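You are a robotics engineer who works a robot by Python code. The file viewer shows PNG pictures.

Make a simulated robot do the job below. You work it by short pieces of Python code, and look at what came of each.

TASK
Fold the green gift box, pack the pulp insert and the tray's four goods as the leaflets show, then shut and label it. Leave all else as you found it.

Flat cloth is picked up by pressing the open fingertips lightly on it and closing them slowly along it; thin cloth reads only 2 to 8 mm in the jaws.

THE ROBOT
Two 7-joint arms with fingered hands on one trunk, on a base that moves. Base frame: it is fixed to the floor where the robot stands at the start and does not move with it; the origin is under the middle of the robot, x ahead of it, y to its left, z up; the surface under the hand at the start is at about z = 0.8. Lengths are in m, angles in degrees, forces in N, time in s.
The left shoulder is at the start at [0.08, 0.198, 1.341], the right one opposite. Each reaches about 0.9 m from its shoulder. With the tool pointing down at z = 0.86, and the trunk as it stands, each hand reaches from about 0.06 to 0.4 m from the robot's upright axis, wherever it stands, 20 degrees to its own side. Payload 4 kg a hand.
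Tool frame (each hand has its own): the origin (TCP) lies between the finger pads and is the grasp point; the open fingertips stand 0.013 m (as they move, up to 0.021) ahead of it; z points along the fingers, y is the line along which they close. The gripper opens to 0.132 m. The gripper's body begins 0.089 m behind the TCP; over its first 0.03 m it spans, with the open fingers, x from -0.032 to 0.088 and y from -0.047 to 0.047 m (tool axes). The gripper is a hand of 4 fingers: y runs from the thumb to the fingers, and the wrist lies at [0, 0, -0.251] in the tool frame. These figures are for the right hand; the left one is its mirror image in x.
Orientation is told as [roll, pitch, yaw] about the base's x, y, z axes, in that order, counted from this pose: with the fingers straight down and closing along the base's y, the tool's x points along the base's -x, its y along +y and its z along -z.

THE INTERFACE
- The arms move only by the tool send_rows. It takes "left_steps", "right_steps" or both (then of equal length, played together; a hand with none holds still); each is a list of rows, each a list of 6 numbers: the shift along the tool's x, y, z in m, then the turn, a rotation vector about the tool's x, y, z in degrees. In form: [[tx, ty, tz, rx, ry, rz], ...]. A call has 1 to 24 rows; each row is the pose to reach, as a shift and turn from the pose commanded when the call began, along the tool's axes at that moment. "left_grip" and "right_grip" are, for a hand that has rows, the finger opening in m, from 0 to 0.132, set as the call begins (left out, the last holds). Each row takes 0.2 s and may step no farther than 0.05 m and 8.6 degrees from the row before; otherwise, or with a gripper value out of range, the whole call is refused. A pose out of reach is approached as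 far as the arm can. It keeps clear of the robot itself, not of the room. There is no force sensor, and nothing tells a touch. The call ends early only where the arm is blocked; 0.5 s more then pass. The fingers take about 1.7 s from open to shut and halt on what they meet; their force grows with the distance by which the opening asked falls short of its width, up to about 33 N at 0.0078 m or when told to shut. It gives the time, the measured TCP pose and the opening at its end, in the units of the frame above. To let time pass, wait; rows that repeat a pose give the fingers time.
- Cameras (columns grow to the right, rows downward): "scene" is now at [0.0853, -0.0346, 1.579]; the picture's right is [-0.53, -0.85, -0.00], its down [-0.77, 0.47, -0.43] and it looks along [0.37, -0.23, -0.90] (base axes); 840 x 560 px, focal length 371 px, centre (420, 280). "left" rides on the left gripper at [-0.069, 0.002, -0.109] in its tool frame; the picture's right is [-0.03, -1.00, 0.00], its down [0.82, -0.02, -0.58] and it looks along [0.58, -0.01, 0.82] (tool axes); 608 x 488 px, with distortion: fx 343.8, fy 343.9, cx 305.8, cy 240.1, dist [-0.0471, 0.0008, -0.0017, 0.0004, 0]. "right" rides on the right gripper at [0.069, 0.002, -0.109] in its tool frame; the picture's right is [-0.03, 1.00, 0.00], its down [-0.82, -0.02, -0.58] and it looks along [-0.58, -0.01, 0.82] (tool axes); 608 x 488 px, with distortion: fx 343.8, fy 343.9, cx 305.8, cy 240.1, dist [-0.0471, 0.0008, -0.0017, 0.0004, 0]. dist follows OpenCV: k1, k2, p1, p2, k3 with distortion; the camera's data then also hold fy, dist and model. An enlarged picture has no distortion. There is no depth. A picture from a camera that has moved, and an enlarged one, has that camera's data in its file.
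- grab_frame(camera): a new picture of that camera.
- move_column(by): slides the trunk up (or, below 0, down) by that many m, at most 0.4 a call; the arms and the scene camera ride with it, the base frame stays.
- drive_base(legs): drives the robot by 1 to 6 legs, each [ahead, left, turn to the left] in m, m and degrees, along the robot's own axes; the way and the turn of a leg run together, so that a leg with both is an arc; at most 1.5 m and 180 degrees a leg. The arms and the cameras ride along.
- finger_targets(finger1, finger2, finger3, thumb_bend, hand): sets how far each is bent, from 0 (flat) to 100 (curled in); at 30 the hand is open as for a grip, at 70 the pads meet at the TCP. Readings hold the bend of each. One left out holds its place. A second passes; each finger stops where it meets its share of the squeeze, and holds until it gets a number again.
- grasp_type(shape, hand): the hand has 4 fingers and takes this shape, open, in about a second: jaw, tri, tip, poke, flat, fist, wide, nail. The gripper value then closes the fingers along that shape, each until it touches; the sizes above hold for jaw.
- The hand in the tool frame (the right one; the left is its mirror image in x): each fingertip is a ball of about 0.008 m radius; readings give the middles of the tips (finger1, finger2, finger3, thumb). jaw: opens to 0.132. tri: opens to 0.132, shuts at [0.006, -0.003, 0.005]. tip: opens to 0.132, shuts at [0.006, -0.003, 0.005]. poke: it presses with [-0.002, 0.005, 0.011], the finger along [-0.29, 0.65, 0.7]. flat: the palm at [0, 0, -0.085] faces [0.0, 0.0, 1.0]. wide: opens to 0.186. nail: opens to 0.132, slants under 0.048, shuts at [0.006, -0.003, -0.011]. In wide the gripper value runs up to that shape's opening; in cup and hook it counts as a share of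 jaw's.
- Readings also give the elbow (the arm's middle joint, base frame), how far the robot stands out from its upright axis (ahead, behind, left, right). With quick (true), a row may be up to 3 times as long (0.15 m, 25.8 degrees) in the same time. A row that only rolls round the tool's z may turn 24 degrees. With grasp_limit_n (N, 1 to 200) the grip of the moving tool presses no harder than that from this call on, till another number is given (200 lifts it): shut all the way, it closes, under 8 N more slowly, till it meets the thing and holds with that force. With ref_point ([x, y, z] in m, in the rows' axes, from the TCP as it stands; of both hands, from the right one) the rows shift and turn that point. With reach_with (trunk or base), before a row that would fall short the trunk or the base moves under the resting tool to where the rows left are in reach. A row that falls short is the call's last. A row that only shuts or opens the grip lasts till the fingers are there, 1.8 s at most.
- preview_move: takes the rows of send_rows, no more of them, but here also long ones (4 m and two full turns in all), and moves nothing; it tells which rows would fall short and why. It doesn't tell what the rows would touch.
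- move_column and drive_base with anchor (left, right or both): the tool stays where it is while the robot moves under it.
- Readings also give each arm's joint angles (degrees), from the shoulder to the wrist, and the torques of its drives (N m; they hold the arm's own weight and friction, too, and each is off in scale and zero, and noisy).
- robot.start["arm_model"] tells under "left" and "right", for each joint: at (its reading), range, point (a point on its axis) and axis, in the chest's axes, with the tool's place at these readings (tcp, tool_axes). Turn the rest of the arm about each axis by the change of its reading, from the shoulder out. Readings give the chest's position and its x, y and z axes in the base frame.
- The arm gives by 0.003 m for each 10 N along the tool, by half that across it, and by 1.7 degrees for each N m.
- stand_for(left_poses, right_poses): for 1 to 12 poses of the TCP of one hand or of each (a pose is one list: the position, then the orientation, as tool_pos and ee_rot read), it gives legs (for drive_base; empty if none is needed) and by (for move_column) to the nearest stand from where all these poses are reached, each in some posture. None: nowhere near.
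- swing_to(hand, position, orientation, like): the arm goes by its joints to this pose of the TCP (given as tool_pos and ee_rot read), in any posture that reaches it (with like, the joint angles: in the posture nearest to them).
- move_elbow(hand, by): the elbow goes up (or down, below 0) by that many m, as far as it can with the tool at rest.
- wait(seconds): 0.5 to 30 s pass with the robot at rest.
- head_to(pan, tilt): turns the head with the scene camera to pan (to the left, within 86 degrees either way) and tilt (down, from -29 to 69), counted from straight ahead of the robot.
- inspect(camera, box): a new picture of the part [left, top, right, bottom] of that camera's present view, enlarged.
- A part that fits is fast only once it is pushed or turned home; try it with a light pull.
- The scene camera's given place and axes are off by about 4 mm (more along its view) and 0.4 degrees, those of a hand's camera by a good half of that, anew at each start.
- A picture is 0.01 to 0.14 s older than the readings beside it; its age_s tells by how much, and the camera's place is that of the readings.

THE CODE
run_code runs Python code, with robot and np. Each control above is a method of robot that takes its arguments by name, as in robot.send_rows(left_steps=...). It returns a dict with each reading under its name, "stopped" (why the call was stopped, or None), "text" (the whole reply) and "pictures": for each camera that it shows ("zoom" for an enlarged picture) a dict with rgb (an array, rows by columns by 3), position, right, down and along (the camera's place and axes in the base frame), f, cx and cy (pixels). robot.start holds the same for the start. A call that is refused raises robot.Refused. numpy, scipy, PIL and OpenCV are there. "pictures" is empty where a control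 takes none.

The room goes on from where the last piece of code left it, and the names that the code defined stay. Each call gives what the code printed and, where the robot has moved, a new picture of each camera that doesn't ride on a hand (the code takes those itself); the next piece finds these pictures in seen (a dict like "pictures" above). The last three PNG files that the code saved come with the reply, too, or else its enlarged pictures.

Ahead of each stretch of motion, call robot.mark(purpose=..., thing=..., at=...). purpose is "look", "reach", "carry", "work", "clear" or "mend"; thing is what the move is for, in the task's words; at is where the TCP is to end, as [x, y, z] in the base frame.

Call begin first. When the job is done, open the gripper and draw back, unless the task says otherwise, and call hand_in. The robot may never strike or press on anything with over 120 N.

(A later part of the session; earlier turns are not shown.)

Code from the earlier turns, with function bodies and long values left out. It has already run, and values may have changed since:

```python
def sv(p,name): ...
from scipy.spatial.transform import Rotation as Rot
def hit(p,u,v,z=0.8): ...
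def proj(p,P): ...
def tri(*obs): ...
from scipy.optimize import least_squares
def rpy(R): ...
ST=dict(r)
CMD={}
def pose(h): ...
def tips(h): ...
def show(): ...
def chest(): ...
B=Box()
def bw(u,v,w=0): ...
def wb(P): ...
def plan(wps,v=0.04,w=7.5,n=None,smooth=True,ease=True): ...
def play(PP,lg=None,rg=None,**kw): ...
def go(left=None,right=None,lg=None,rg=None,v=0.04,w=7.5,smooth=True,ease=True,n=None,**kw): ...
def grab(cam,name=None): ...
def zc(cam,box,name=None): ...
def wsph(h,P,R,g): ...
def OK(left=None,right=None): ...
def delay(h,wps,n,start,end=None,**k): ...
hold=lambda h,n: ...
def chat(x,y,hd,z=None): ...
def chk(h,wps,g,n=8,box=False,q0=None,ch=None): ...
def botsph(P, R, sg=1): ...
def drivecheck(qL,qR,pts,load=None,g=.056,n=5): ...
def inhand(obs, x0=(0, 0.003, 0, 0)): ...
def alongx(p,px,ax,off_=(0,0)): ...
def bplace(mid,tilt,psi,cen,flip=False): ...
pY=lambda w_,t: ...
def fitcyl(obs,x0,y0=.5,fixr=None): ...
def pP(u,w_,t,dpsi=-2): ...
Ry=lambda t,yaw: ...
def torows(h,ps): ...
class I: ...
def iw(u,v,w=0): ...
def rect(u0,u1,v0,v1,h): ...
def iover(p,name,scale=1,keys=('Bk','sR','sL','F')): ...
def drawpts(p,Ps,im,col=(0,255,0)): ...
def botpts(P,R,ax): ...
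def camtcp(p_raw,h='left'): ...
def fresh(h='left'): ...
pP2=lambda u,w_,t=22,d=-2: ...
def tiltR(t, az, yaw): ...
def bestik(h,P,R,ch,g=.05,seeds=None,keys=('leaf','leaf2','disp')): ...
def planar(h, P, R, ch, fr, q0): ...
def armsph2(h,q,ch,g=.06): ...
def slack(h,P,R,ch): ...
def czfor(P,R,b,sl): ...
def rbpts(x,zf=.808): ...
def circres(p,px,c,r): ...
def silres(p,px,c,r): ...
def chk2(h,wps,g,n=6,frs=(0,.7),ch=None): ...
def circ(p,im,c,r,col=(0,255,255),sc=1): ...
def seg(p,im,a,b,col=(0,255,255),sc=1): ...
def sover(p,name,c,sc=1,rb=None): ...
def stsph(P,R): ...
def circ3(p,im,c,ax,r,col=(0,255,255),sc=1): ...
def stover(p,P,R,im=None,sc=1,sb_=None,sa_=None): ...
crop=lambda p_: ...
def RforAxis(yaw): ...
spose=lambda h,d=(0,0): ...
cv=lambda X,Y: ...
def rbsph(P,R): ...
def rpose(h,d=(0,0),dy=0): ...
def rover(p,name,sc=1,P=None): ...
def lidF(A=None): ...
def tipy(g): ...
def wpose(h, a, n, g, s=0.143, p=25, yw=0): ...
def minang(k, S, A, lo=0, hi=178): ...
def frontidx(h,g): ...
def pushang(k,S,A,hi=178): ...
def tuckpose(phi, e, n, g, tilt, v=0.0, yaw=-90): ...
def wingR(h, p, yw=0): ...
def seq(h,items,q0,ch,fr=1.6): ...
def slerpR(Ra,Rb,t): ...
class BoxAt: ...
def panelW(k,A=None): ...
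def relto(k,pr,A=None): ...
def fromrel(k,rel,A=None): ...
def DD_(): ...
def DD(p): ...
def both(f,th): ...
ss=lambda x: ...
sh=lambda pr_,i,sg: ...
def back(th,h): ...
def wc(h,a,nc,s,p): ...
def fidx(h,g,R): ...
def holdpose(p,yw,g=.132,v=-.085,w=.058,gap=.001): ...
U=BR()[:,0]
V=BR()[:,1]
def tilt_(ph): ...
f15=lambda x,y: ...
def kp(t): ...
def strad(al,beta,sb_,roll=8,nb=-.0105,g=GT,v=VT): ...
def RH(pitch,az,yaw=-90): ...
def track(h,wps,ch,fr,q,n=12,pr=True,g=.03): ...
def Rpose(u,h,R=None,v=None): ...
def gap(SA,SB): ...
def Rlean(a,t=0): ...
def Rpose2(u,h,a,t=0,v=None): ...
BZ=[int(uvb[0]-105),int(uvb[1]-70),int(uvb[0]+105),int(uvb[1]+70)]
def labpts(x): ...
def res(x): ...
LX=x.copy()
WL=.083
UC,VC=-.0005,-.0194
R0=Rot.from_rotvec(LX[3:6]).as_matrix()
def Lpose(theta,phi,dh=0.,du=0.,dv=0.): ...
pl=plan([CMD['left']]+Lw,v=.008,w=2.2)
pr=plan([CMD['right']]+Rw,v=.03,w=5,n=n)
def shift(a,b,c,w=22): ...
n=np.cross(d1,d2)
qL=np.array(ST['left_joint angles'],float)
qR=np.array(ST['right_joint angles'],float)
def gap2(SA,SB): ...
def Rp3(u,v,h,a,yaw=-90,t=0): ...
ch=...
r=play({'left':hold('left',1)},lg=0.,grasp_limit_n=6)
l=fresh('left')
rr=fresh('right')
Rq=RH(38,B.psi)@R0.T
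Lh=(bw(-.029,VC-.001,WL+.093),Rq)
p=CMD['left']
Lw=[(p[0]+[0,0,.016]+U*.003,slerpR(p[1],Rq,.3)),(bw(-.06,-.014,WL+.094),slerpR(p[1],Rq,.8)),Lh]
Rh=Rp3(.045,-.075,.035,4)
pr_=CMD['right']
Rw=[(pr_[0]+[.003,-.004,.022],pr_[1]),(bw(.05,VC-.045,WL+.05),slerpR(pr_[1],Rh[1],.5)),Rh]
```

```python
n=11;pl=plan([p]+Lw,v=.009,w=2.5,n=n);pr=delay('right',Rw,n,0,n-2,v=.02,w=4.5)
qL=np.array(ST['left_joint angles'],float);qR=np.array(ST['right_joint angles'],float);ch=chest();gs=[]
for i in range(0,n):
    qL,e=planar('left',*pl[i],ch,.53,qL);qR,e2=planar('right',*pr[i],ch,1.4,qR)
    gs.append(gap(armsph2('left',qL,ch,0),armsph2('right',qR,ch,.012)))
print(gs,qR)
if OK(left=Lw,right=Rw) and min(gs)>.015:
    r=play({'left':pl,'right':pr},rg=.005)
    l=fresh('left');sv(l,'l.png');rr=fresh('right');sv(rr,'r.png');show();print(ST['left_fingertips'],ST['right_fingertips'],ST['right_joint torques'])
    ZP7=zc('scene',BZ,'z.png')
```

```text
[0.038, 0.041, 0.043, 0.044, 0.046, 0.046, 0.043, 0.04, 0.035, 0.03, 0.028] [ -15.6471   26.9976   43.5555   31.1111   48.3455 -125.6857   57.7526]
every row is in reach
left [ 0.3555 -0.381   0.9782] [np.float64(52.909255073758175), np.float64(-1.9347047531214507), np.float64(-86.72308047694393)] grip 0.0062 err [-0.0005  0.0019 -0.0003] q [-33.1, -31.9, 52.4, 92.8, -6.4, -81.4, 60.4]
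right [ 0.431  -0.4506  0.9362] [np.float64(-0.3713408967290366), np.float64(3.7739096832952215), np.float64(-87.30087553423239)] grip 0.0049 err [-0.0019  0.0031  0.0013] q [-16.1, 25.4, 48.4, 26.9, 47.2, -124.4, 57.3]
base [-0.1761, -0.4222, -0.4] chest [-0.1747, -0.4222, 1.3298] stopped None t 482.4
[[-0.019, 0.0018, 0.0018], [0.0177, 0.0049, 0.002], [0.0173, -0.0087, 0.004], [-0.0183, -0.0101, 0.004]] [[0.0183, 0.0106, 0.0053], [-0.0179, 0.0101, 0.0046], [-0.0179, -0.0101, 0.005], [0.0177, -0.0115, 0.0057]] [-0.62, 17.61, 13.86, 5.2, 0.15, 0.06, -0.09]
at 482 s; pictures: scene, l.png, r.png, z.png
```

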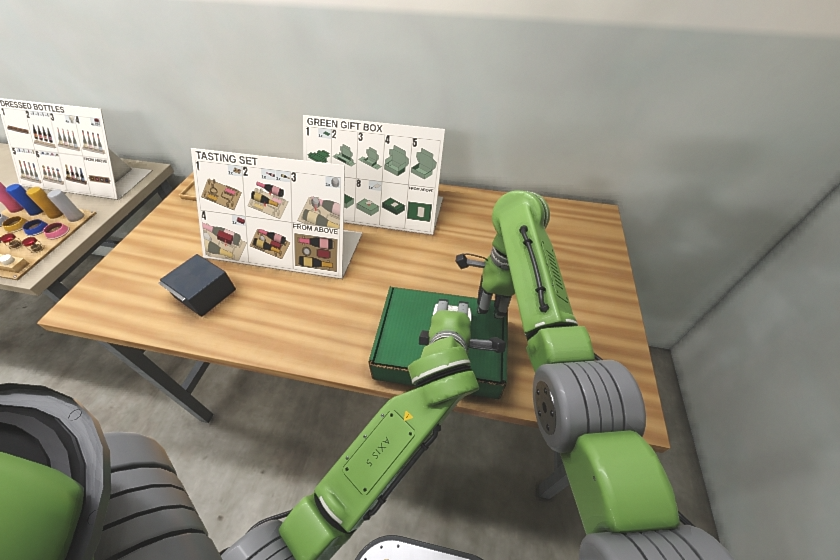

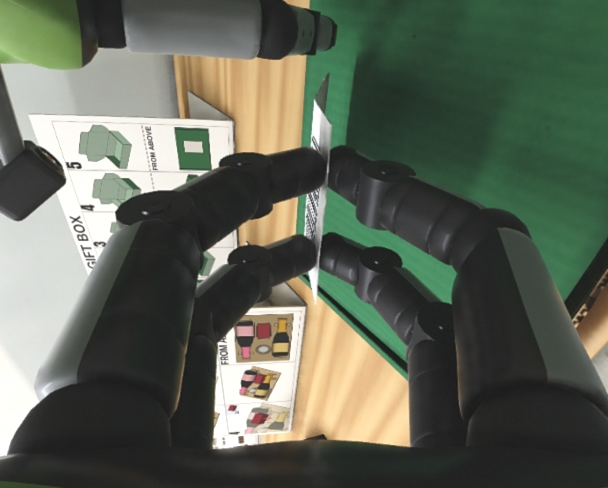

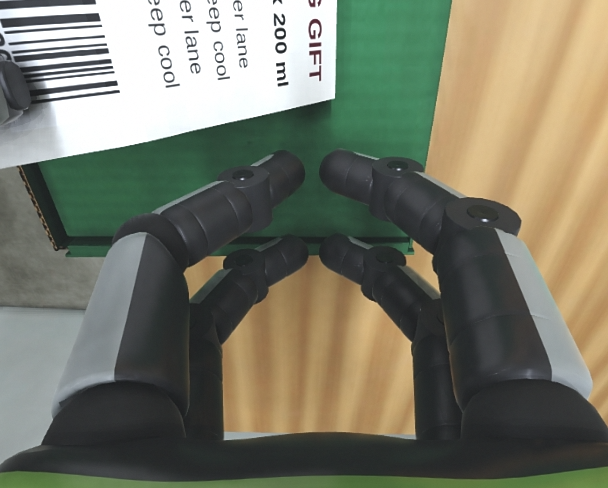

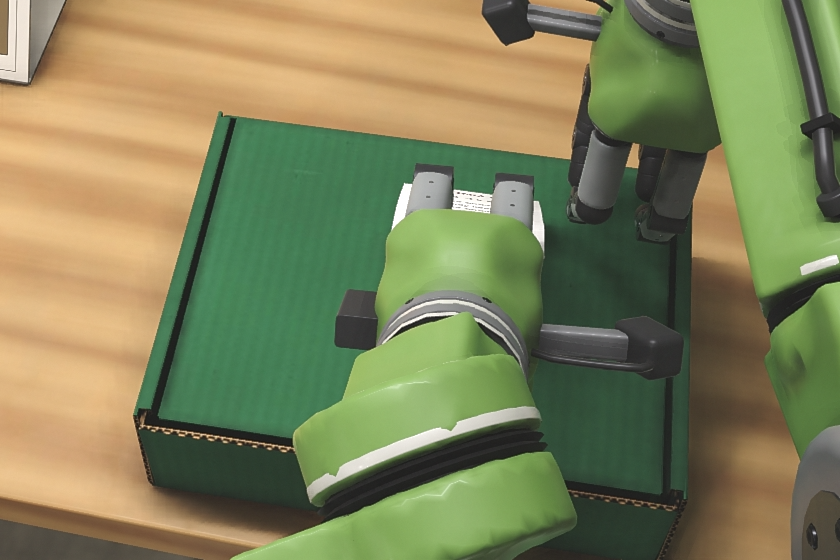

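```python
ZLq=zc('left',[265,60,390,160],'zl.png');ZLr=zc('left',[265,225,365,305],'zl2.png')
s=grab('scene');ul=proj(s,[pose('left')[0]+[.03,0,-.02]])[0]
ZP8=zc('scene',[int(ul[0]-36),int(ul[1]-24),int(ul[0]+36),int(ul[1]+24)],'z.png')
```

```text
at 482 s; pictures: zl.png, zl2.png, z.png
```

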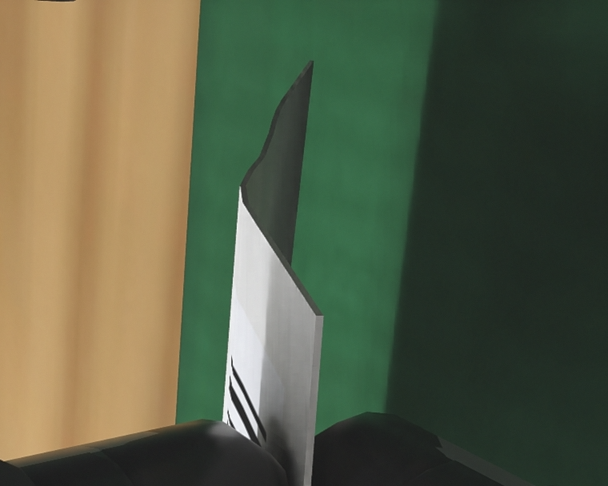

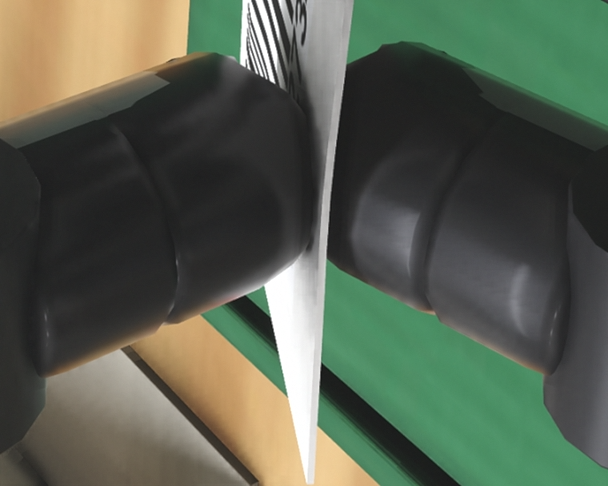

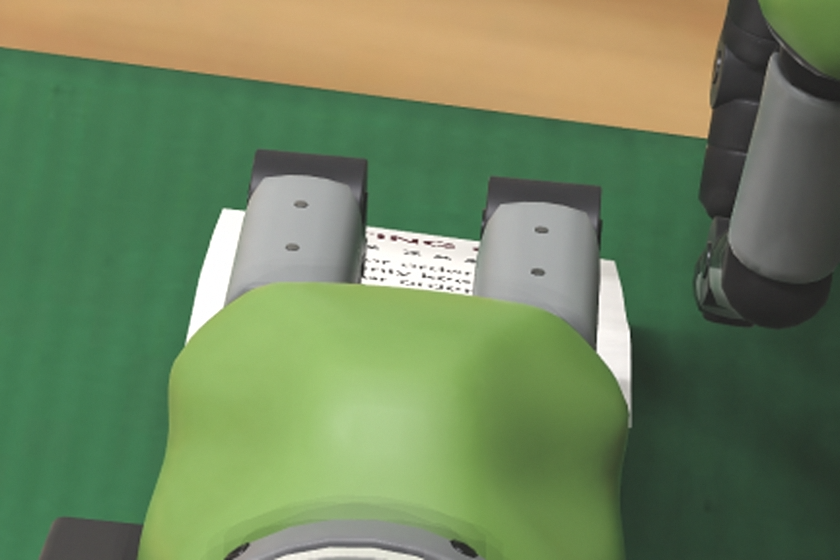

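```python
P,R=pose('left')
OBS=((ZP8,(3,-1),(615,261),5),(ZP8,(3,1),(223,208),5),(ZP8,(0,-1),(632,427),6),(ZLq,(3,-1),(312,62),9),(ZLq,(1,-1),(241,188),14),(ZLq,(0,-1),(320,317),14),(ZLr,(0,1),(311,483),10))
def res(x):
    Q=labpts(x);o_=[]
    for p_,k,pt,sc in OBS: o_+=list((proj(p_,[Q[k]+(x[8:11] if p_ is ZP8 else 0)])[0]-pt)/sc)
    o_+=list(x[8:11]*400);o_.append((x[7]-.06)*10)
    return np.array(o_)
sol=least_squares(res,LX);x=sol.x;print(x[:3].round(4),np.degrees(x[3:8]).round(1),x[8:].round(4),sol.fun.round(1))
LX2=x.copy();print({k:wb(v).round(4) for k,v in labpts(x).items()})
print(wb(tri((rr,335,99),(ZLq,312,62))[0]),tri((rr,335,99),(ZLq,312,62))[1])
R0=Rot.from_rotvec(LX2[3:6]).as_matrix();H0=LX2[:3]+R0@np.array([0,0,.038])
for th in(28,30,33):
    T=Lpose(th,2.5);S=wsph('left',*T,0.);print(th,rpy(T[1]),wb(T[0]),'low %.4f'%((S[:,2]-S[:,3]).min()-B.c[2]-WL))
    a,e=planar('left',*T,ch,.55,qL);TR=Rp3(.034,-.008,0,0);c,e2=planar('right',*TR,ch,1.7,qR);SA=armsph2('left',a,ch,0);SB=armsph2('right',c,ch,.005)
    print(gap2(SA,SB[:32]),gap(SA[32:],SB[32:]))
print('lid',[wb(hit(ZP7,*a,B.c[2]+WL)).round(4)[:2] for a in((235,117),(663,490),(158,417))])
```

```text
[ 0.0014 -0.0052 -0.0034] [-7.7  1.4  2.  13.4  3.4] [-0.0003 -0.001  -0.    ] [ 0.  -0.5  0.1  0.7 -0.2 -0.2 -0.2 -0.1  0.  -0.1  0.8 -0.1 -0.5  0.  -0.1 -0.4 -0.  -0. ]
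{(0, -1): array([-0.0348, -0.0552,  0.1732]), (0, 1): array([-0.0357,  0.0207,  0.1738]), (1, -1): array([-0.0017, -0.0547,  0.1545]), (1, 1): array([-0.0026,  0.0213,  0.1551]), (2, -1): array([ 0.0261, -0.0542,  0.1287]), (2, 1): array([0.0252, 0.0218, 0.1293]), (3, -1): array([ 0.0524, -0.0536,  0.1012]), (3, 1): array([0.0515, 0.0224, 0.1018])}
[ 0.0518 -0.0527  0.101 ] [0.001, 0.001]
28 [ 54.351   -2.3904 -87.4739] [-0.0472 -0.0207  0.107 ] low 0.0048
(0.04, (103, 21)) 0.021
30 [ 52.3493  -2.3936 -87.3904] [-0.0465 -0.0207  0.1079] low 0.0066
(0.033, (103, 21)) 0.02
33 [ 49.3467  -2.3929 -87.2649] [-0.0453 -0.0207  0.1093] low 0.0081
(0.023, (103, 21)) 0.017
lid [array([0.0995, 0.1304]), array([-0.1031, -0.1292]), array([-0.1028,  0.1296])]
at 482 s; pictures: none, as the robot has not moved
```

```python
Lw=[Lpose(29.5,44.5,dh=.003),Lpose(30,33),Lpose(30.5,21),Lpose(31,11),Lpose(31,2.8)]
Rh=Rp3(.037,-.008,.014,0)
Rw=[Rp3(.042,-.035,.03,2),Rh]
n=15;pl=plan([CMD['left']]+Lw,v=.008,w=2.2,n=n);pr=delay('right',Rw,n,7,n,v=.013,w=4)
qL=np.array(ST['left_joint angles'],float);qR=np.array(ST['right_joint angles'],float);ch=chest();gs=[]
for i in range(0,n):
    qL,e=planar('left',*pl[i],ch,.55,qL);qR,e2=planar('right',*pr[i],ch,1.7,qR)
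    gs.append(gap(armsph2('left',qL,ch,0),armsph2('right',qR,ch,.005)))
print(gs,len(pl))
if OK(left=Lw,right=Rw) and min(gs)>.012 and len(pl)==n:
    robot.mark(purpose='mend',thing='label',at=Lw[-1][0].round(3).tolist())
    r=play({'left':pl,'right':pr})
    l=fresh('left');sv(l,'l.png');rr=fresh('right');sv(rr,'r.png');show();print(ST['left_fingertips'],ST['right_joint torques'])
    ZP9=zc('scene',BZ,'z.png');print(np.array([wb(t) for t in tips('right')]).round(4),np.array([wb(t) for t in tips('left')]).round(4))
```

```text
[0.028, 0.028, 0.028, 0.029, 0.031, 0.033, 0.036, 0.035, 0.031, 0.028, 0.028, 0.028, 0.03, 0.027, 0.026] 15
every row is in reach
left [ 0.3364 -0.3823  0.9096] [np.float64(51.168429275306906), np.float64(-2.7220148308408376), np.float64(-87.52964469746381)] grip 0.0059 err [-0.0026  0.0017 -0.0017] q [-33.8, -33.3, 46.2, 90.3, -10.4, -71.8, 62.3]
right [ 0.42   -0.385   0.9119] [np.float64(-0.1160857672407613), np.float64(-0.12194842748405295), np.float64(-87.36053460286466)] grip 0.0049 err [-0.0018  0.0019 -0.0007] q [-24.6, 32.3, 40.1, 23.2, 39.5, -117.6, 61.3]
base [-0.1761, -0.4223, -0.4] chest [-0.175, -0.4221, 1.3298] stopped None t 486.0
[[-0.019, 0.0018, 0.0018], [0.0177, 0.0049, 0.002], [0.0179, -0.0088, 0.0048], [-0.0183, -0.0101, 0.004]] [-0.48, 18.9, 13.53, 5.16, -0.01, 0.07, -0.09]
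[[ 0.0454 -0.0071  0.1041]
 [ 0.0449 -0.0433  0.1049]
 [ 0.0247 -0.0433  0.1045]
 [ 0.0233 -0.0077  0.1037]] [[-0.0461 -0.0378  0.1083]
 [-0.0439 -0.0011  0.1088]
 [-0.0503 -0.0014  0.0964]
 [-0.0519 -0.0376  0.0976]]
at 486 s; pictures: scene, l.png, r.png, z.png
```

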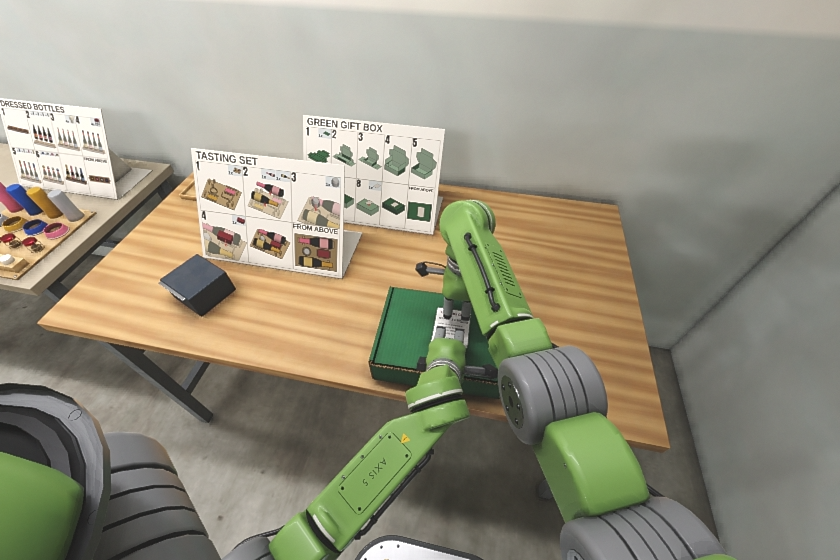

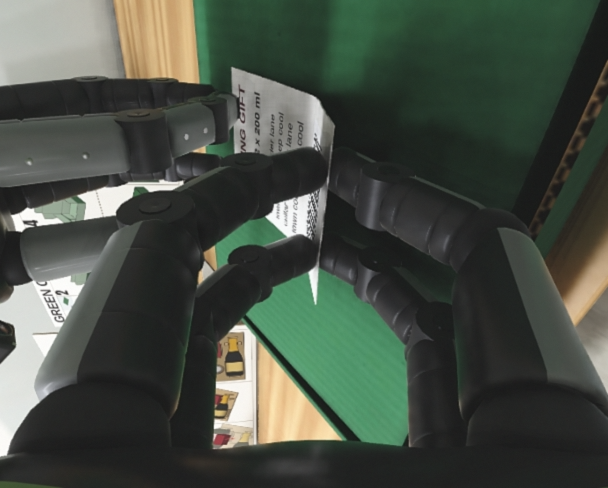

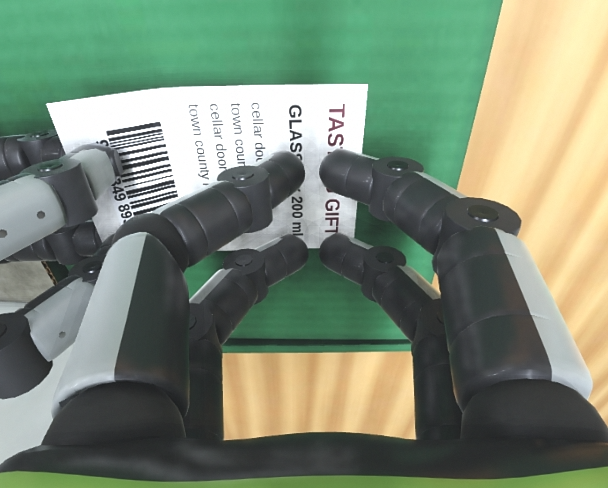

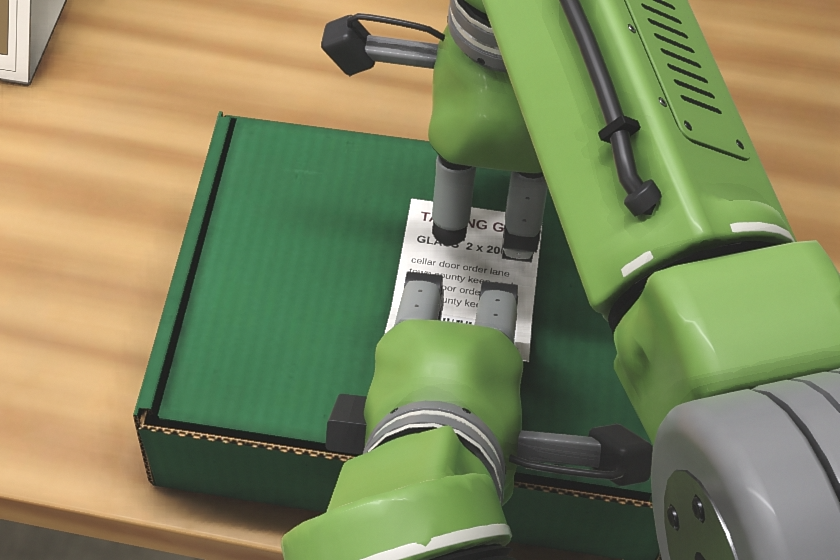

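```python
zl_=B.c[2]+WL
print('scene label',[wb(hit(ZP9,*a,zl_+.0005)).round(4)[:2] for a in((411,199),(394,307),(543,222),(535,325))])
print('R cam label',[wb(hit(rr,*a,zl_+.0005)).round(4)[:2] for a in((368,84),(160,88),(310,248),(215,251))],'back edge',[wb(hit(rr,*a,zl_)).round(4)[:2] for a in((500,2),(465,160))],'right edge',[wb(hit(rr,*a,zl_)).round(4)[:2] for a in((225,340),(410,340))])
Rp_=Rp3(.037,-.008,-.012,0)
robot.mark(purpose='work',thing='label',at=Rp_[0].round(3).tolist())
ps=plan([CMD['right'],Rp_],v=.007);ps+=[ps[-1]]*3
r=play({'right':ps})
l=fresh('left');sv(l,'l.png');rr=fresh('right');sv(rr,'r.png');show();print(ST['right_fingertips'],ST['right_joint torques'])
ZP10=zc('scene',BZ,'z.png');print(np.array([wb(t) for t in tips('right')]).round(4))
```

```text
scene label [array([0.0548, 0.0177]), array([-0.0187,  0.0177]), array([ 0.0504, -0.0587]), array([-0.0182, -0.0591])]
R cam label [array([0.0551, 0.0193]), array([-0.0223,  0.0203]), array([ 0.0322, -0.0555]), array([-0.0151, -0.0563])] back edge [array([0.0977, 0.0446]), array([ 0.0984, -0.0115])] right edge [array([-0.0219, -0.1259]), array([ 0.0928, -0.1287])]
left [ 0.3355 -0.3827  0.911 ] [np.float64(51.28750252700104), np.float64(-2.621094182785144), np.float64(-87.3620138563281)] grip 0.0066 err [-0.0034  0.0013 -0.0003] q [-33.6, -32.9, 46.1, 89.9, -10.4, -71.6, 62.2]
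right [ 0.4216 -0.3834  0.8994] [np.float64(0.2785357412318793), np.float64(0.25876235597339176), np.float64(-87.04100494292076)] grip 0.0065 err [-0.0002  0.0035  0.0128] q [-24.4, 33.5, 36.9, 23.2, 37.8, -114.1, 59.0]
base [-0.1761, -0.4223, -0.4] chest [-0.1795, -0.42, 1.3295] stopped None t 488.1
[[0.0183, 0.0106, 0.0053], [-0.0179, 0.0101, 0.0046], [-0.0183, -0.0106, 0.0051], [0.0177, -0.0115, 0.0057]] [0.35, 7.5, 3.94, 0.16, -0.35, 0.82, -0.03]
[[ 0.047  -0.0056  0.0917]
 [ 0.0467 -0.0418  0.0922]
 [ 0.026  -0.0423  0.0916]
 [ 0.0249 -0.0063  0.0912]]
at 488 s; pictures: scene, l.png, r.png, z.png
```

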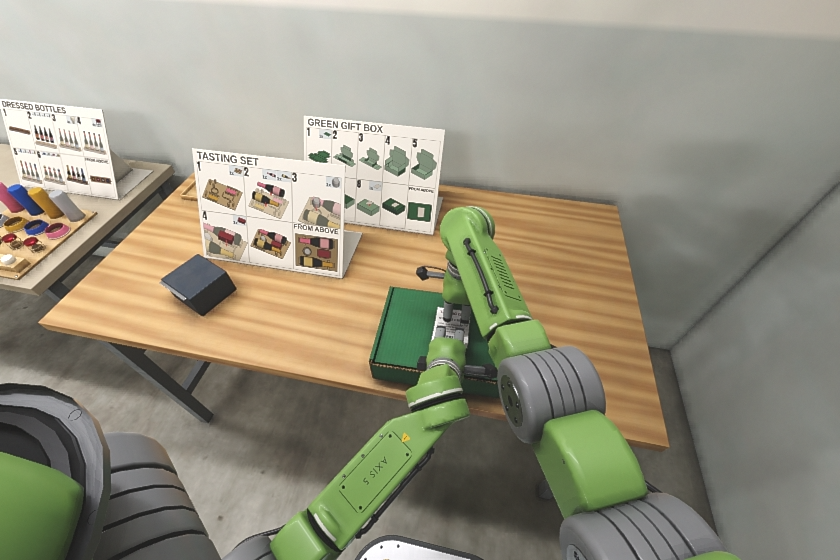

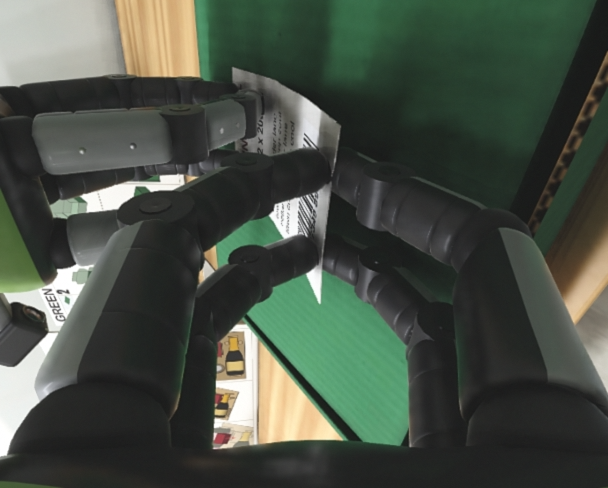

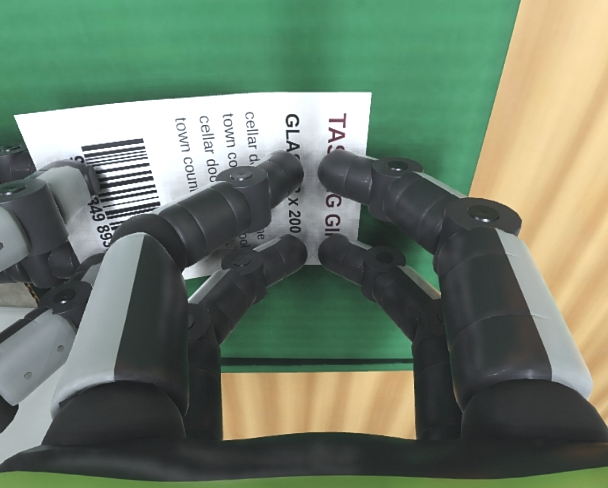

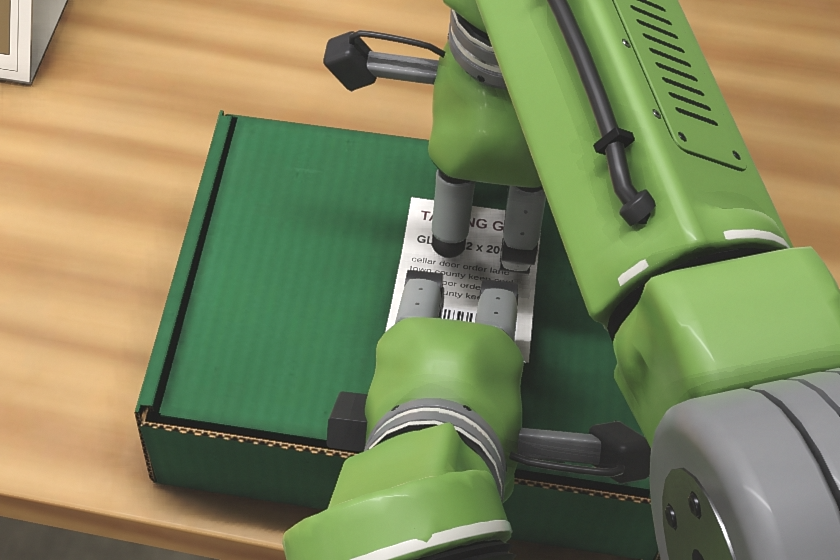

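```python
ZLs=zc('left',[215,50,390,190],'zl0.png')
p=CMD['left'];o1=(p[0]+p[1][:,1]*.008-U*.002,p[1]);print(p[1][:,1])
print(gap(wsph('left',*o1,.028),wsph('right',*pose('right'),.005)))
robot.mark(purpose='clear',thing='label',at=o1[0].round(3).tolist())
ps=[((p[0]+o1[0])/2,p[1]),o1,o1]
r=play({'left':ps},lg=.028)
l=fresh('left');sv(l,'l.png');rr=fresh('right');show();print(ST['left_fingertips'],ST['left_bend'])
ZLt=zc('left',[215,50,415,210],'zl.png');print(np.array([wb(t) for t in tips('left')]).round(4))
```

```text
[0.6224 0.0615 0.7803]
0.006
left [ 0.341  -0.3822  0.9176] [np.float64(51.285100472308386), np.float64(-2.668678556721519), np.float64(-87.43437328612076)] grip 0.03 err [-0.0009  0.0013  0.0001] q [-33.0, -32.6, 46.8, 90.0, -9.6, -72.3, 61.3]
right [ 0.4203 -0.3836  0.8992] [np.float64(0.12371100923845253), np.float64(0.13727195308629006), np.float64(-87.29458896231183)] grip 0.0031 err [-0.0015  0.0032  0.0126] q [-24.5, 33.4, 37.0, 23.2, 37.8, -114.3, 59.2]
base [-0.176, -0.4222, -0.4] chest [-0.1789, -0.4203, 1.3301] stopped None t 489.2
[[-0.0181, 0.0187, 0.0041], [0.0185, 0.0179, 0.0041], [0.0181, -0.0227, 0.0046], [-0.0173, -0.025, 0.0046]] [64.0, 64.0, 61.0, 60.0]
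[[-0.0291 -0.0366  0.128 ]
 [-0.0295 -0.0001  0.1257]
 [-0.0545 -0.0019  0.0937]
 [-0.056  -0.0374  0.0936]]
at 489 s; pictures: scene, zl0.png, l.png, zl.png
```

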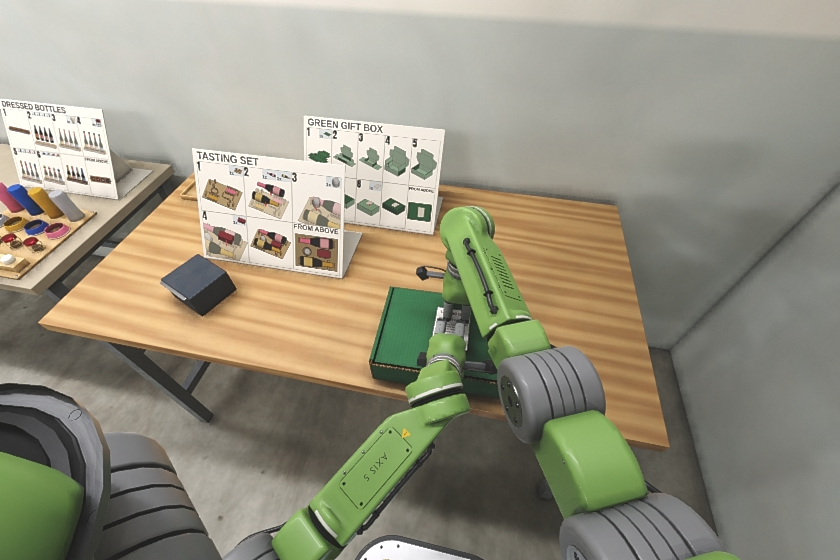

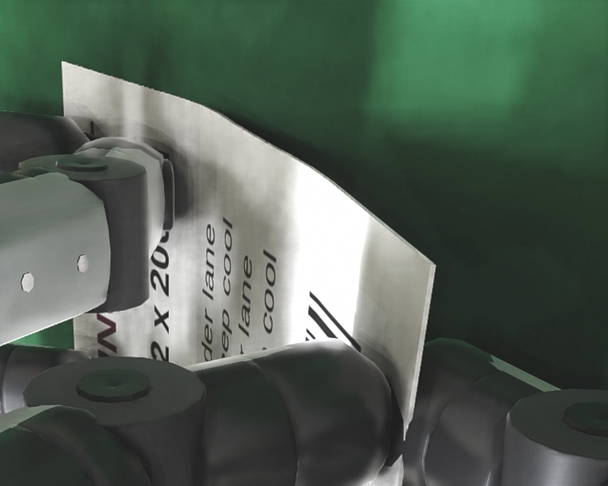

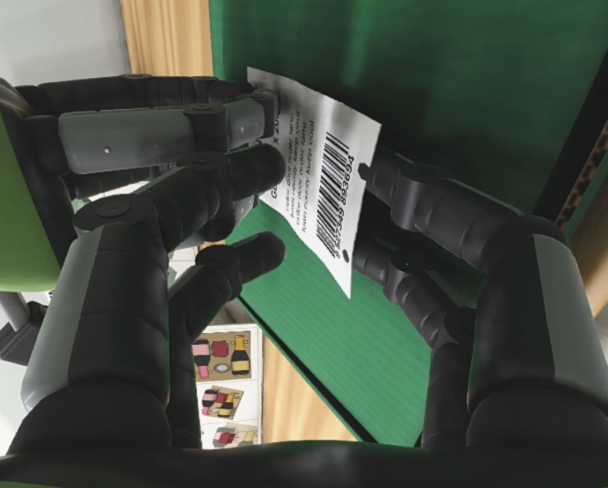

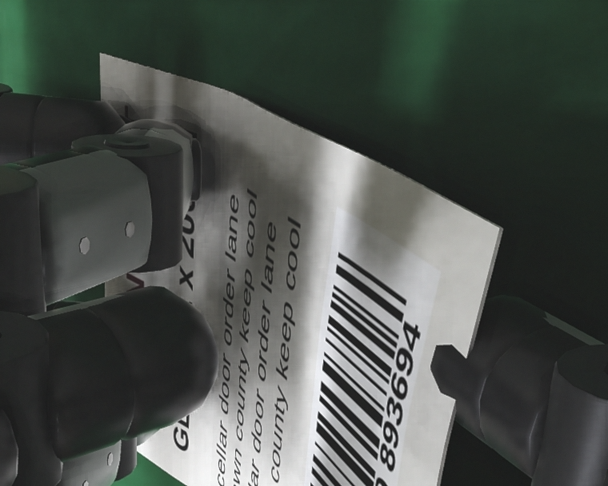

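```python
p=CMD['left'];o2=(p[0]-U*.015+[0,0,.003],p[1])
robot.mark(purpose='clear',thing='label',at=o2[0].round(3).tolist())
r=go(left=[o2],v=.004)
l=fresh('left');sv(l,'l.png');rr=fresh('right');sv(rr,'r.png');show();print(ST['left_fingertips'],ST['left_bend'],ST['right_joint torques'])
ZLt=zc('left',[215,50,415,210],'zl.png');print(np.array([wb(t) for t in tips('left')]).round(4))
```

```text
left [ 0.3259 -0.3828  0.9208] [np.float64(51.20885046154304), np.float64(-2.6463542358640053), np.float64(-87.46549443272502)] grip 0.0271 err [-0.001   0.0015  0.0003] q [-35.0, -35.2, 47.3, 92.3, -10.2, -73.9, 63.5]
right [ 0.4219 -0.3833  0.8996] [np.float64(0.6135407534170348), np.float64(0.008593172982871444), np.float64(-87.2793500312013)] grip 0.0049 err [0.0002 0.0035 0.013 ] q [-24.6, 33.2, 37.0, 23.5, 37.3, -113.9, 59.2]
base [-0.1761, -0.4223, -0.4] chest [-0.1776, -0.4201, 1.3294] stopped None t 491.3
[[-0.0182, 0.0217, 0.0046], [0.0179, 0.0222, 0.0044], [0.0191, -0.0219, 0.0055], [-0.0175, -0.0221, 0.0055]] [62.0, 62.0, 61.0, 62.0] [0.19, 6.75, 3.82, -0.47, 0.04, 0.53, -0.14]
[[-0.0419 -0.0364  0.1332]
 [-0.0416 -0.0004  0.132 ]
 [-0.0684 -0.0007  0.097 ]
 [-0.0686 -0.0373  0.0985]]
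at 491 s; pictures: scene, l.png, r.png, zl.png
```

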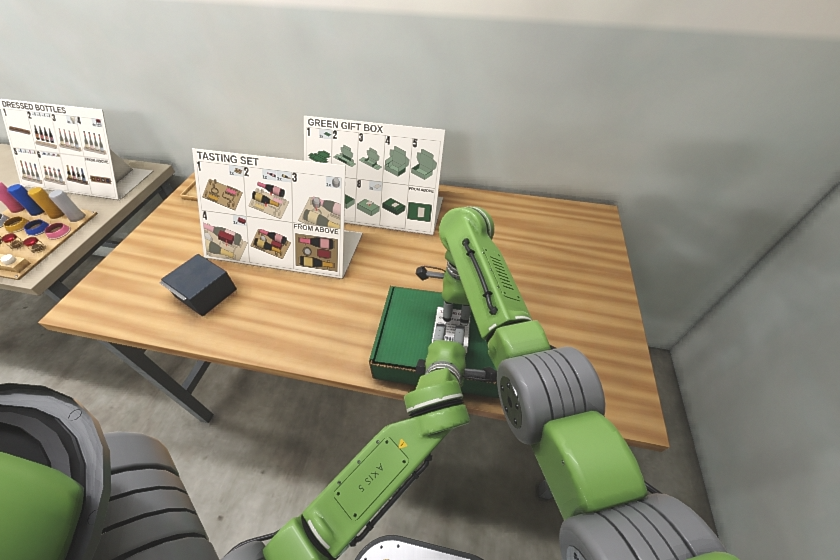

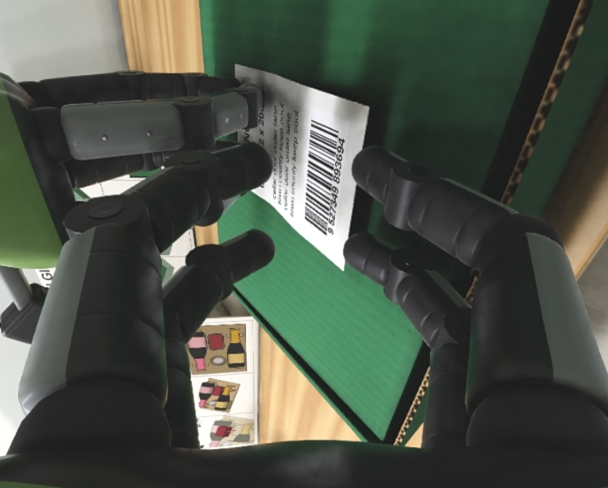

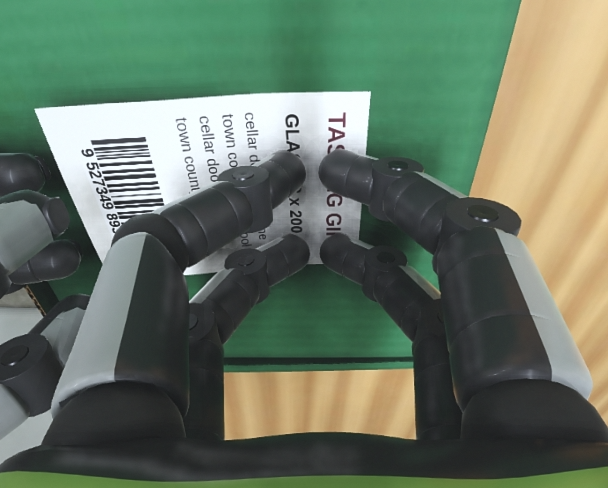

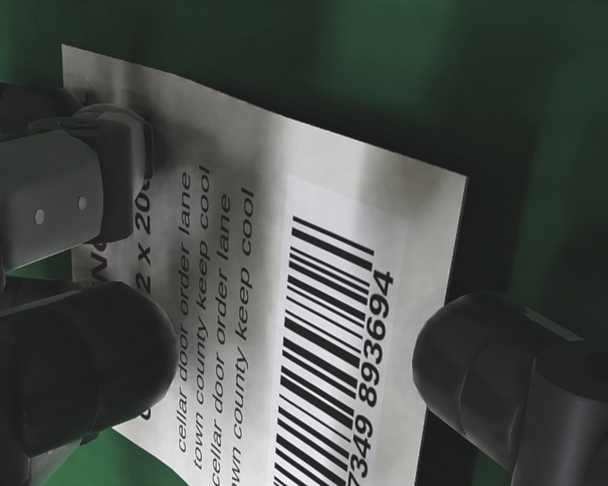

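```python
p=CMD['left'];Lpk=(np.array([.39,-.15,1.0]),RH(42,4))
Lw=[(p[0]-U*.012+V*.008+[0,0,.035],p[1]),(np.array([.335,-.29,.988]),slerpR(p[1],Lpk[1],.5)),Lpk]
Rh=Rp3(-.001,0,.014,0);Rw=[Rp3(.036,-.008,.012,0),Rp3(.018,-.004,.022,0),Rh]
n=14;pl=plan([p]+Lw,v=.024,w=5,n=n);pr=delay('right',Rw,n,5,n,v=.011)
qL=np.array(ST['left_joint angles'],float);qR=np.array(ST['right_joint angles'],float);ch=chest();gs=[]
for i in range(0,n):
    qL,e=planar('left',*pl[i],ch,.55,qL);qR,e2=planar('right',*pr[i],ch,1.7,qR)
    gs.append(gap(armsph2('left',qL,ch,.028 if i<5 else .1),armsph2('right',qR,ch,.005)))
print(gs,len(pl),qL.round(0),pl[4][0])
if OK(left=Lw,right=Rw) and min(gs)>.01 and len(pl)==n:
    robot.mark(purpose='clear',thing='label',at=Lpk[0].round(3).tolist())
    r=play({'left':pl[:5]})
    if not r['stopped']:
        robot.mark(purpose='reach',thing='label',at=Rh[0].round(3).tolist())
        r=play({'left':pl[5:],'right':pr[5:]},lg=.10,grasp_limit_n=200)
    rr=fresh('right');sv(rr,'r.png');show();print(ST['right_joint torques'])
    ZP11=zc('scene',BZ,'z.png')
```

```text
[0.024, 0.022, 0.024, 0.022, 0.026, 0.023, 0.019, 0.024, 0.035, 0.051, 0.068, 0.082, 0.08, 0.082] 14 [ 11. -27.  52.  95.  31. -87.  19.] [ 0.3257 -0.3242  0.9813]
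every row is in reach
left [ 0.3905 -0.1492  0.9987] [47.8, -0.2, -85.9] grip 0.0977 err [ 0.0005  0.0008 -0.0013] q [11.9, -33.0, 60.2, 91.0, 30.2, -83.7, 17.3]
right [ 0.3803 -0.3784  0.913 ] [np.float64(-0.24804868701731195), np.float64(-0.10452974769421026), np.float64(-87.3711465823383)] grip 0.0058 err [-0.0031  0.0022  0.0004] q [-26.8, 20.2, 50.4, 28.9, 42.9, -123.6, 66.9]
base [-0.1761, -0.4222, -0.4] chest [-0.1758, -0.4193, 1.3281] stopped None t 495.8
[-0.24, 16.51, 14.03, 5.54, 0.09, 0.01, -0.1]
at 496 s; pictures: scene, r.png, z.png
```

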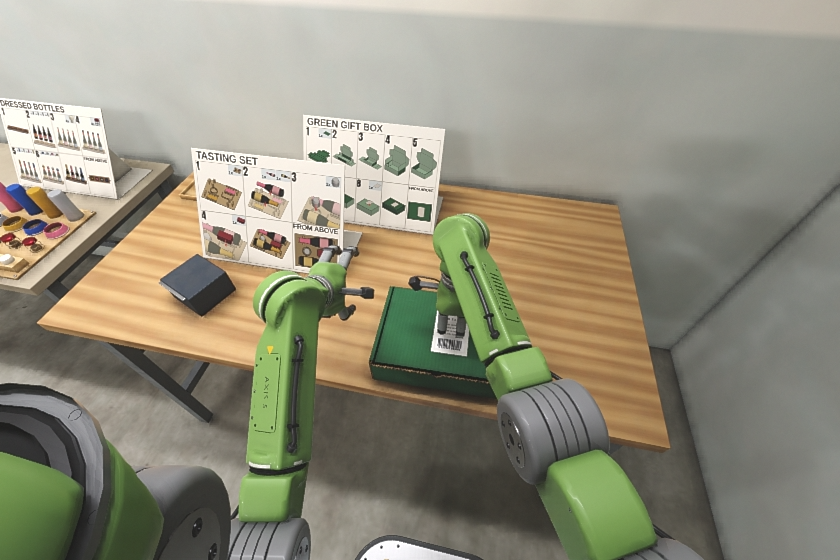

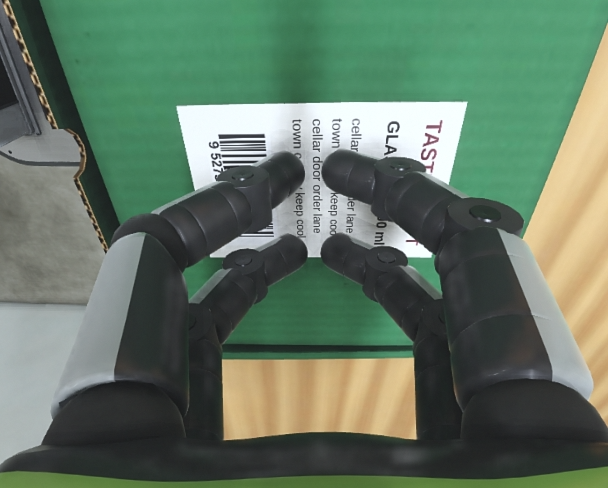

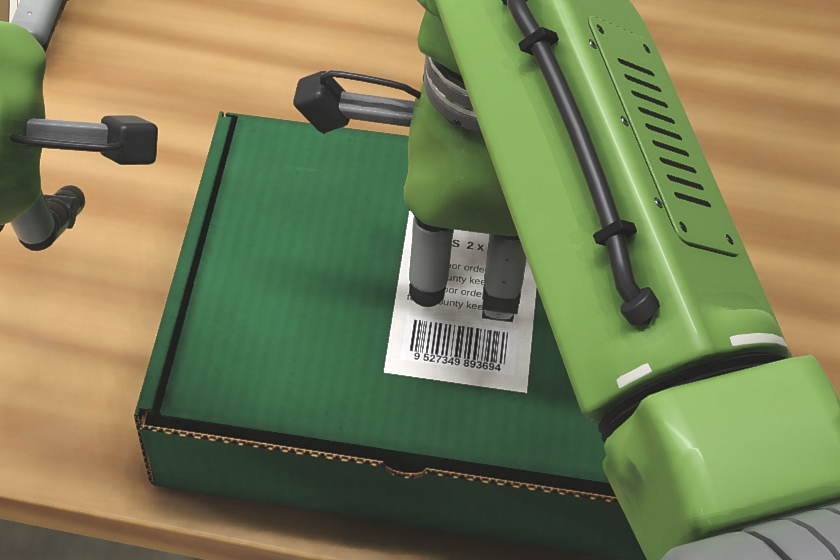

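```python
P2=Rp3(0.,0,-.012,0)
robot.mark(purpose='work',thing='label',at=P2[0].round(3).tolist())
ps=plan([CMD['right'],P2],v=.008);ps+=[ps[-1]]*4
r=play({'right':ps});rr=fresh('right');print(ST['right_joint torques'],np.array([wb(t) for t in tips('right')]).round(4))
P1=Rp3(-.037,0,-.012,0)
robot.mark(purpose='work',thing='label',at=P1[0].round(3).tolist())
ps=plan([CMD['right'],Rp3(-.001,0,.008,0),Rp3(-.019,0,.016,0),Rp3(-.036,0,.009,0),P1],v=.010);ps+=[ps[-1]]*4
if not r['stopped']:
    r=play({'right':ps});rr=fresh('right');sv(rr,'r.png');print(ST['right_joint torques'],np.array([wb(t) for t in tips('right')]).round(4));show()
    ZP12=zc('scene',BZ,'z.png')
```

```text
[-0.29, 8.61, 6.27, 1.08, 0.15, 0.46, -0.04] [[ 0.0048 -0.0008  0.0911]
 [ 0.0055 -0.0355  0.0901]
 [-0.0062 -0.0358  0.0899]
 [-0.0073  0.0009  0.0902]]
[-1.68, 5.18, 4.61, 0.26, 0.8, 0.96, -0.12] [[-0.0293  0.0008  0.0905]
 [-0.029  -0.0357  0.0909]
 [-0.0487 -0.0356  0.0909]
 [-0.0483  0.0013  0.0902]]
left [ 0.3881 -0.1503  0.9997] [47.8, -0.2, -85.9] grip 0.0977 err [-0.0019 -0.0003 -0.0003] q [11.8, -32.7, 60.1, 90.7, 30.1, -83.7, 17.4]
right [ 0.3471 -0.3804  0.8984] [np.float64(0.49631886185346), np.float64(-0.18244709416871338), np.float64(-87.46864974736235)] grip 0.0051 err [-0.0003  0.0019  0.0118] q [-28.5, 9.7, 57.2, 32.9, 42.6, -123.4, 68.6]
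base [-0.1761, -0.4223, -0.4] chest [-0.1788, -0.4204, 1.3295] stopped None t 501.4
at 501 s; pictures: scene, r.png, z.png
```

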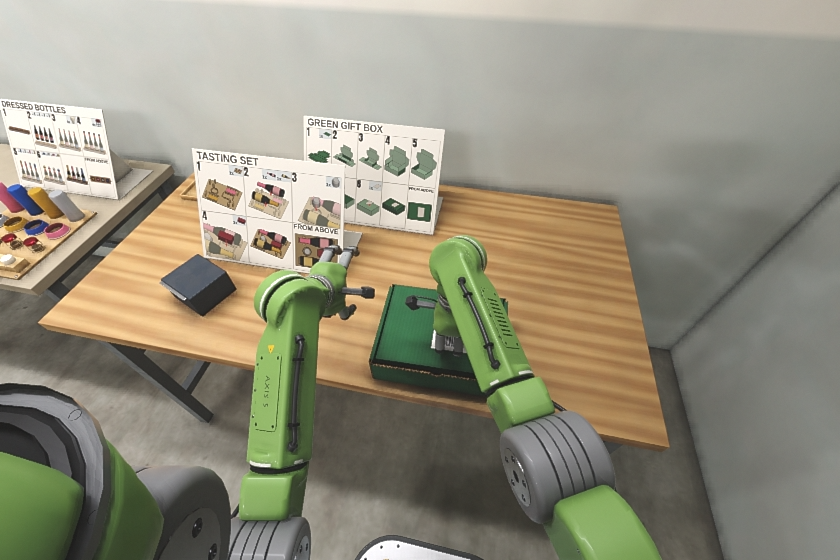

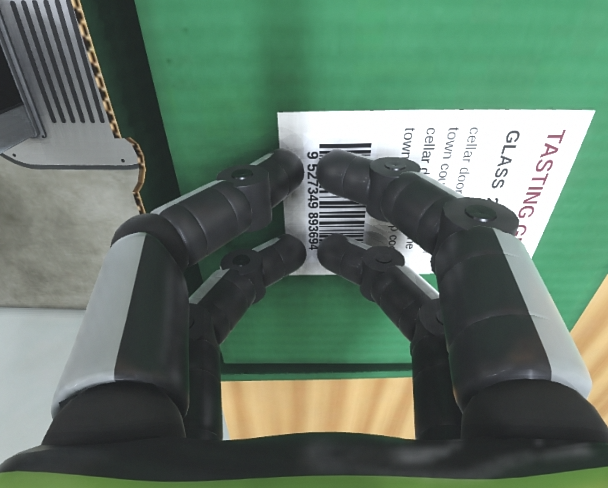

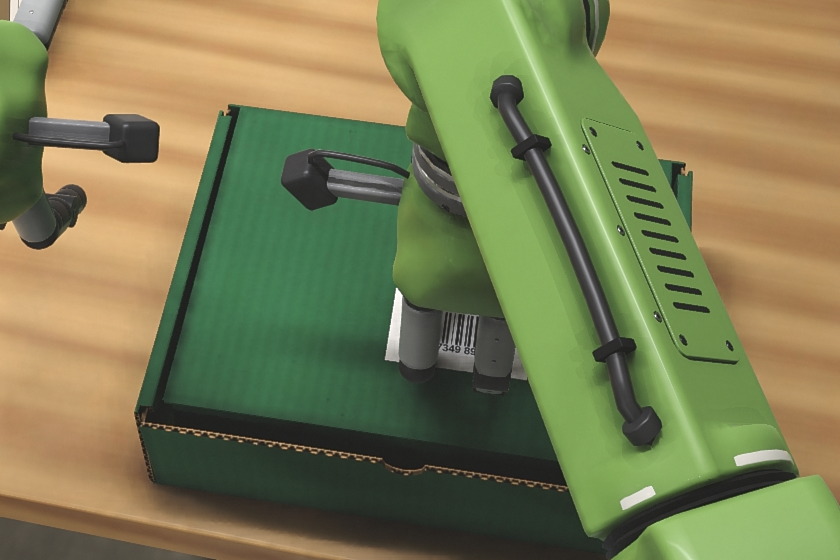

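```python
za=zc('scene',[372,275,414,303],'za.png');zb=zc('scene',[358,345,409,379],'zb.png');zd=zc('scene',[485,288,521,312],'zd.png')
print('lid',[wb(hit(ZP12,*a,zl_)).round(4)[:2] for a in((239,106),(672,161),(163,403))],'before',[wb(hit(ZP11,*a,zl_)).round(4)[:2] for a in((236,115),(159,414))])
print('label',[wb(hit(rr,*a,zl_)).round(4)[:2] for a in((277,112),(597,110),(300,275))],'lid front',[wb(hit(rr,*a,zl_)).round(4)[:2] for a in((135,2),(180,195))],'lid back',[wb(hit(rr,*a,zl_)).round(4)[:2] for a in((606,288),(577,330))])
```

```text
lid [array([0.1076, 0.1301]), array([ 0.1055, -0.1312]), array([-0.0961,  0.1292])] before [array([0.1011, 0.1306]), array([-0.101,  0.13 ])]
label [array([-0.0503,  0.0214]), array([0.0642, 0.02  ]), array([-0.0452, -0.0537])] lid front [array([-0.0904,  0.0555]), array([-0.0918, -0.0096])] lid back [array([ 0.1114, -0.0694]), array([ 0.1103, -0.1019])]
at 501 s; pictures: za.png, zb.png, zd.png
```

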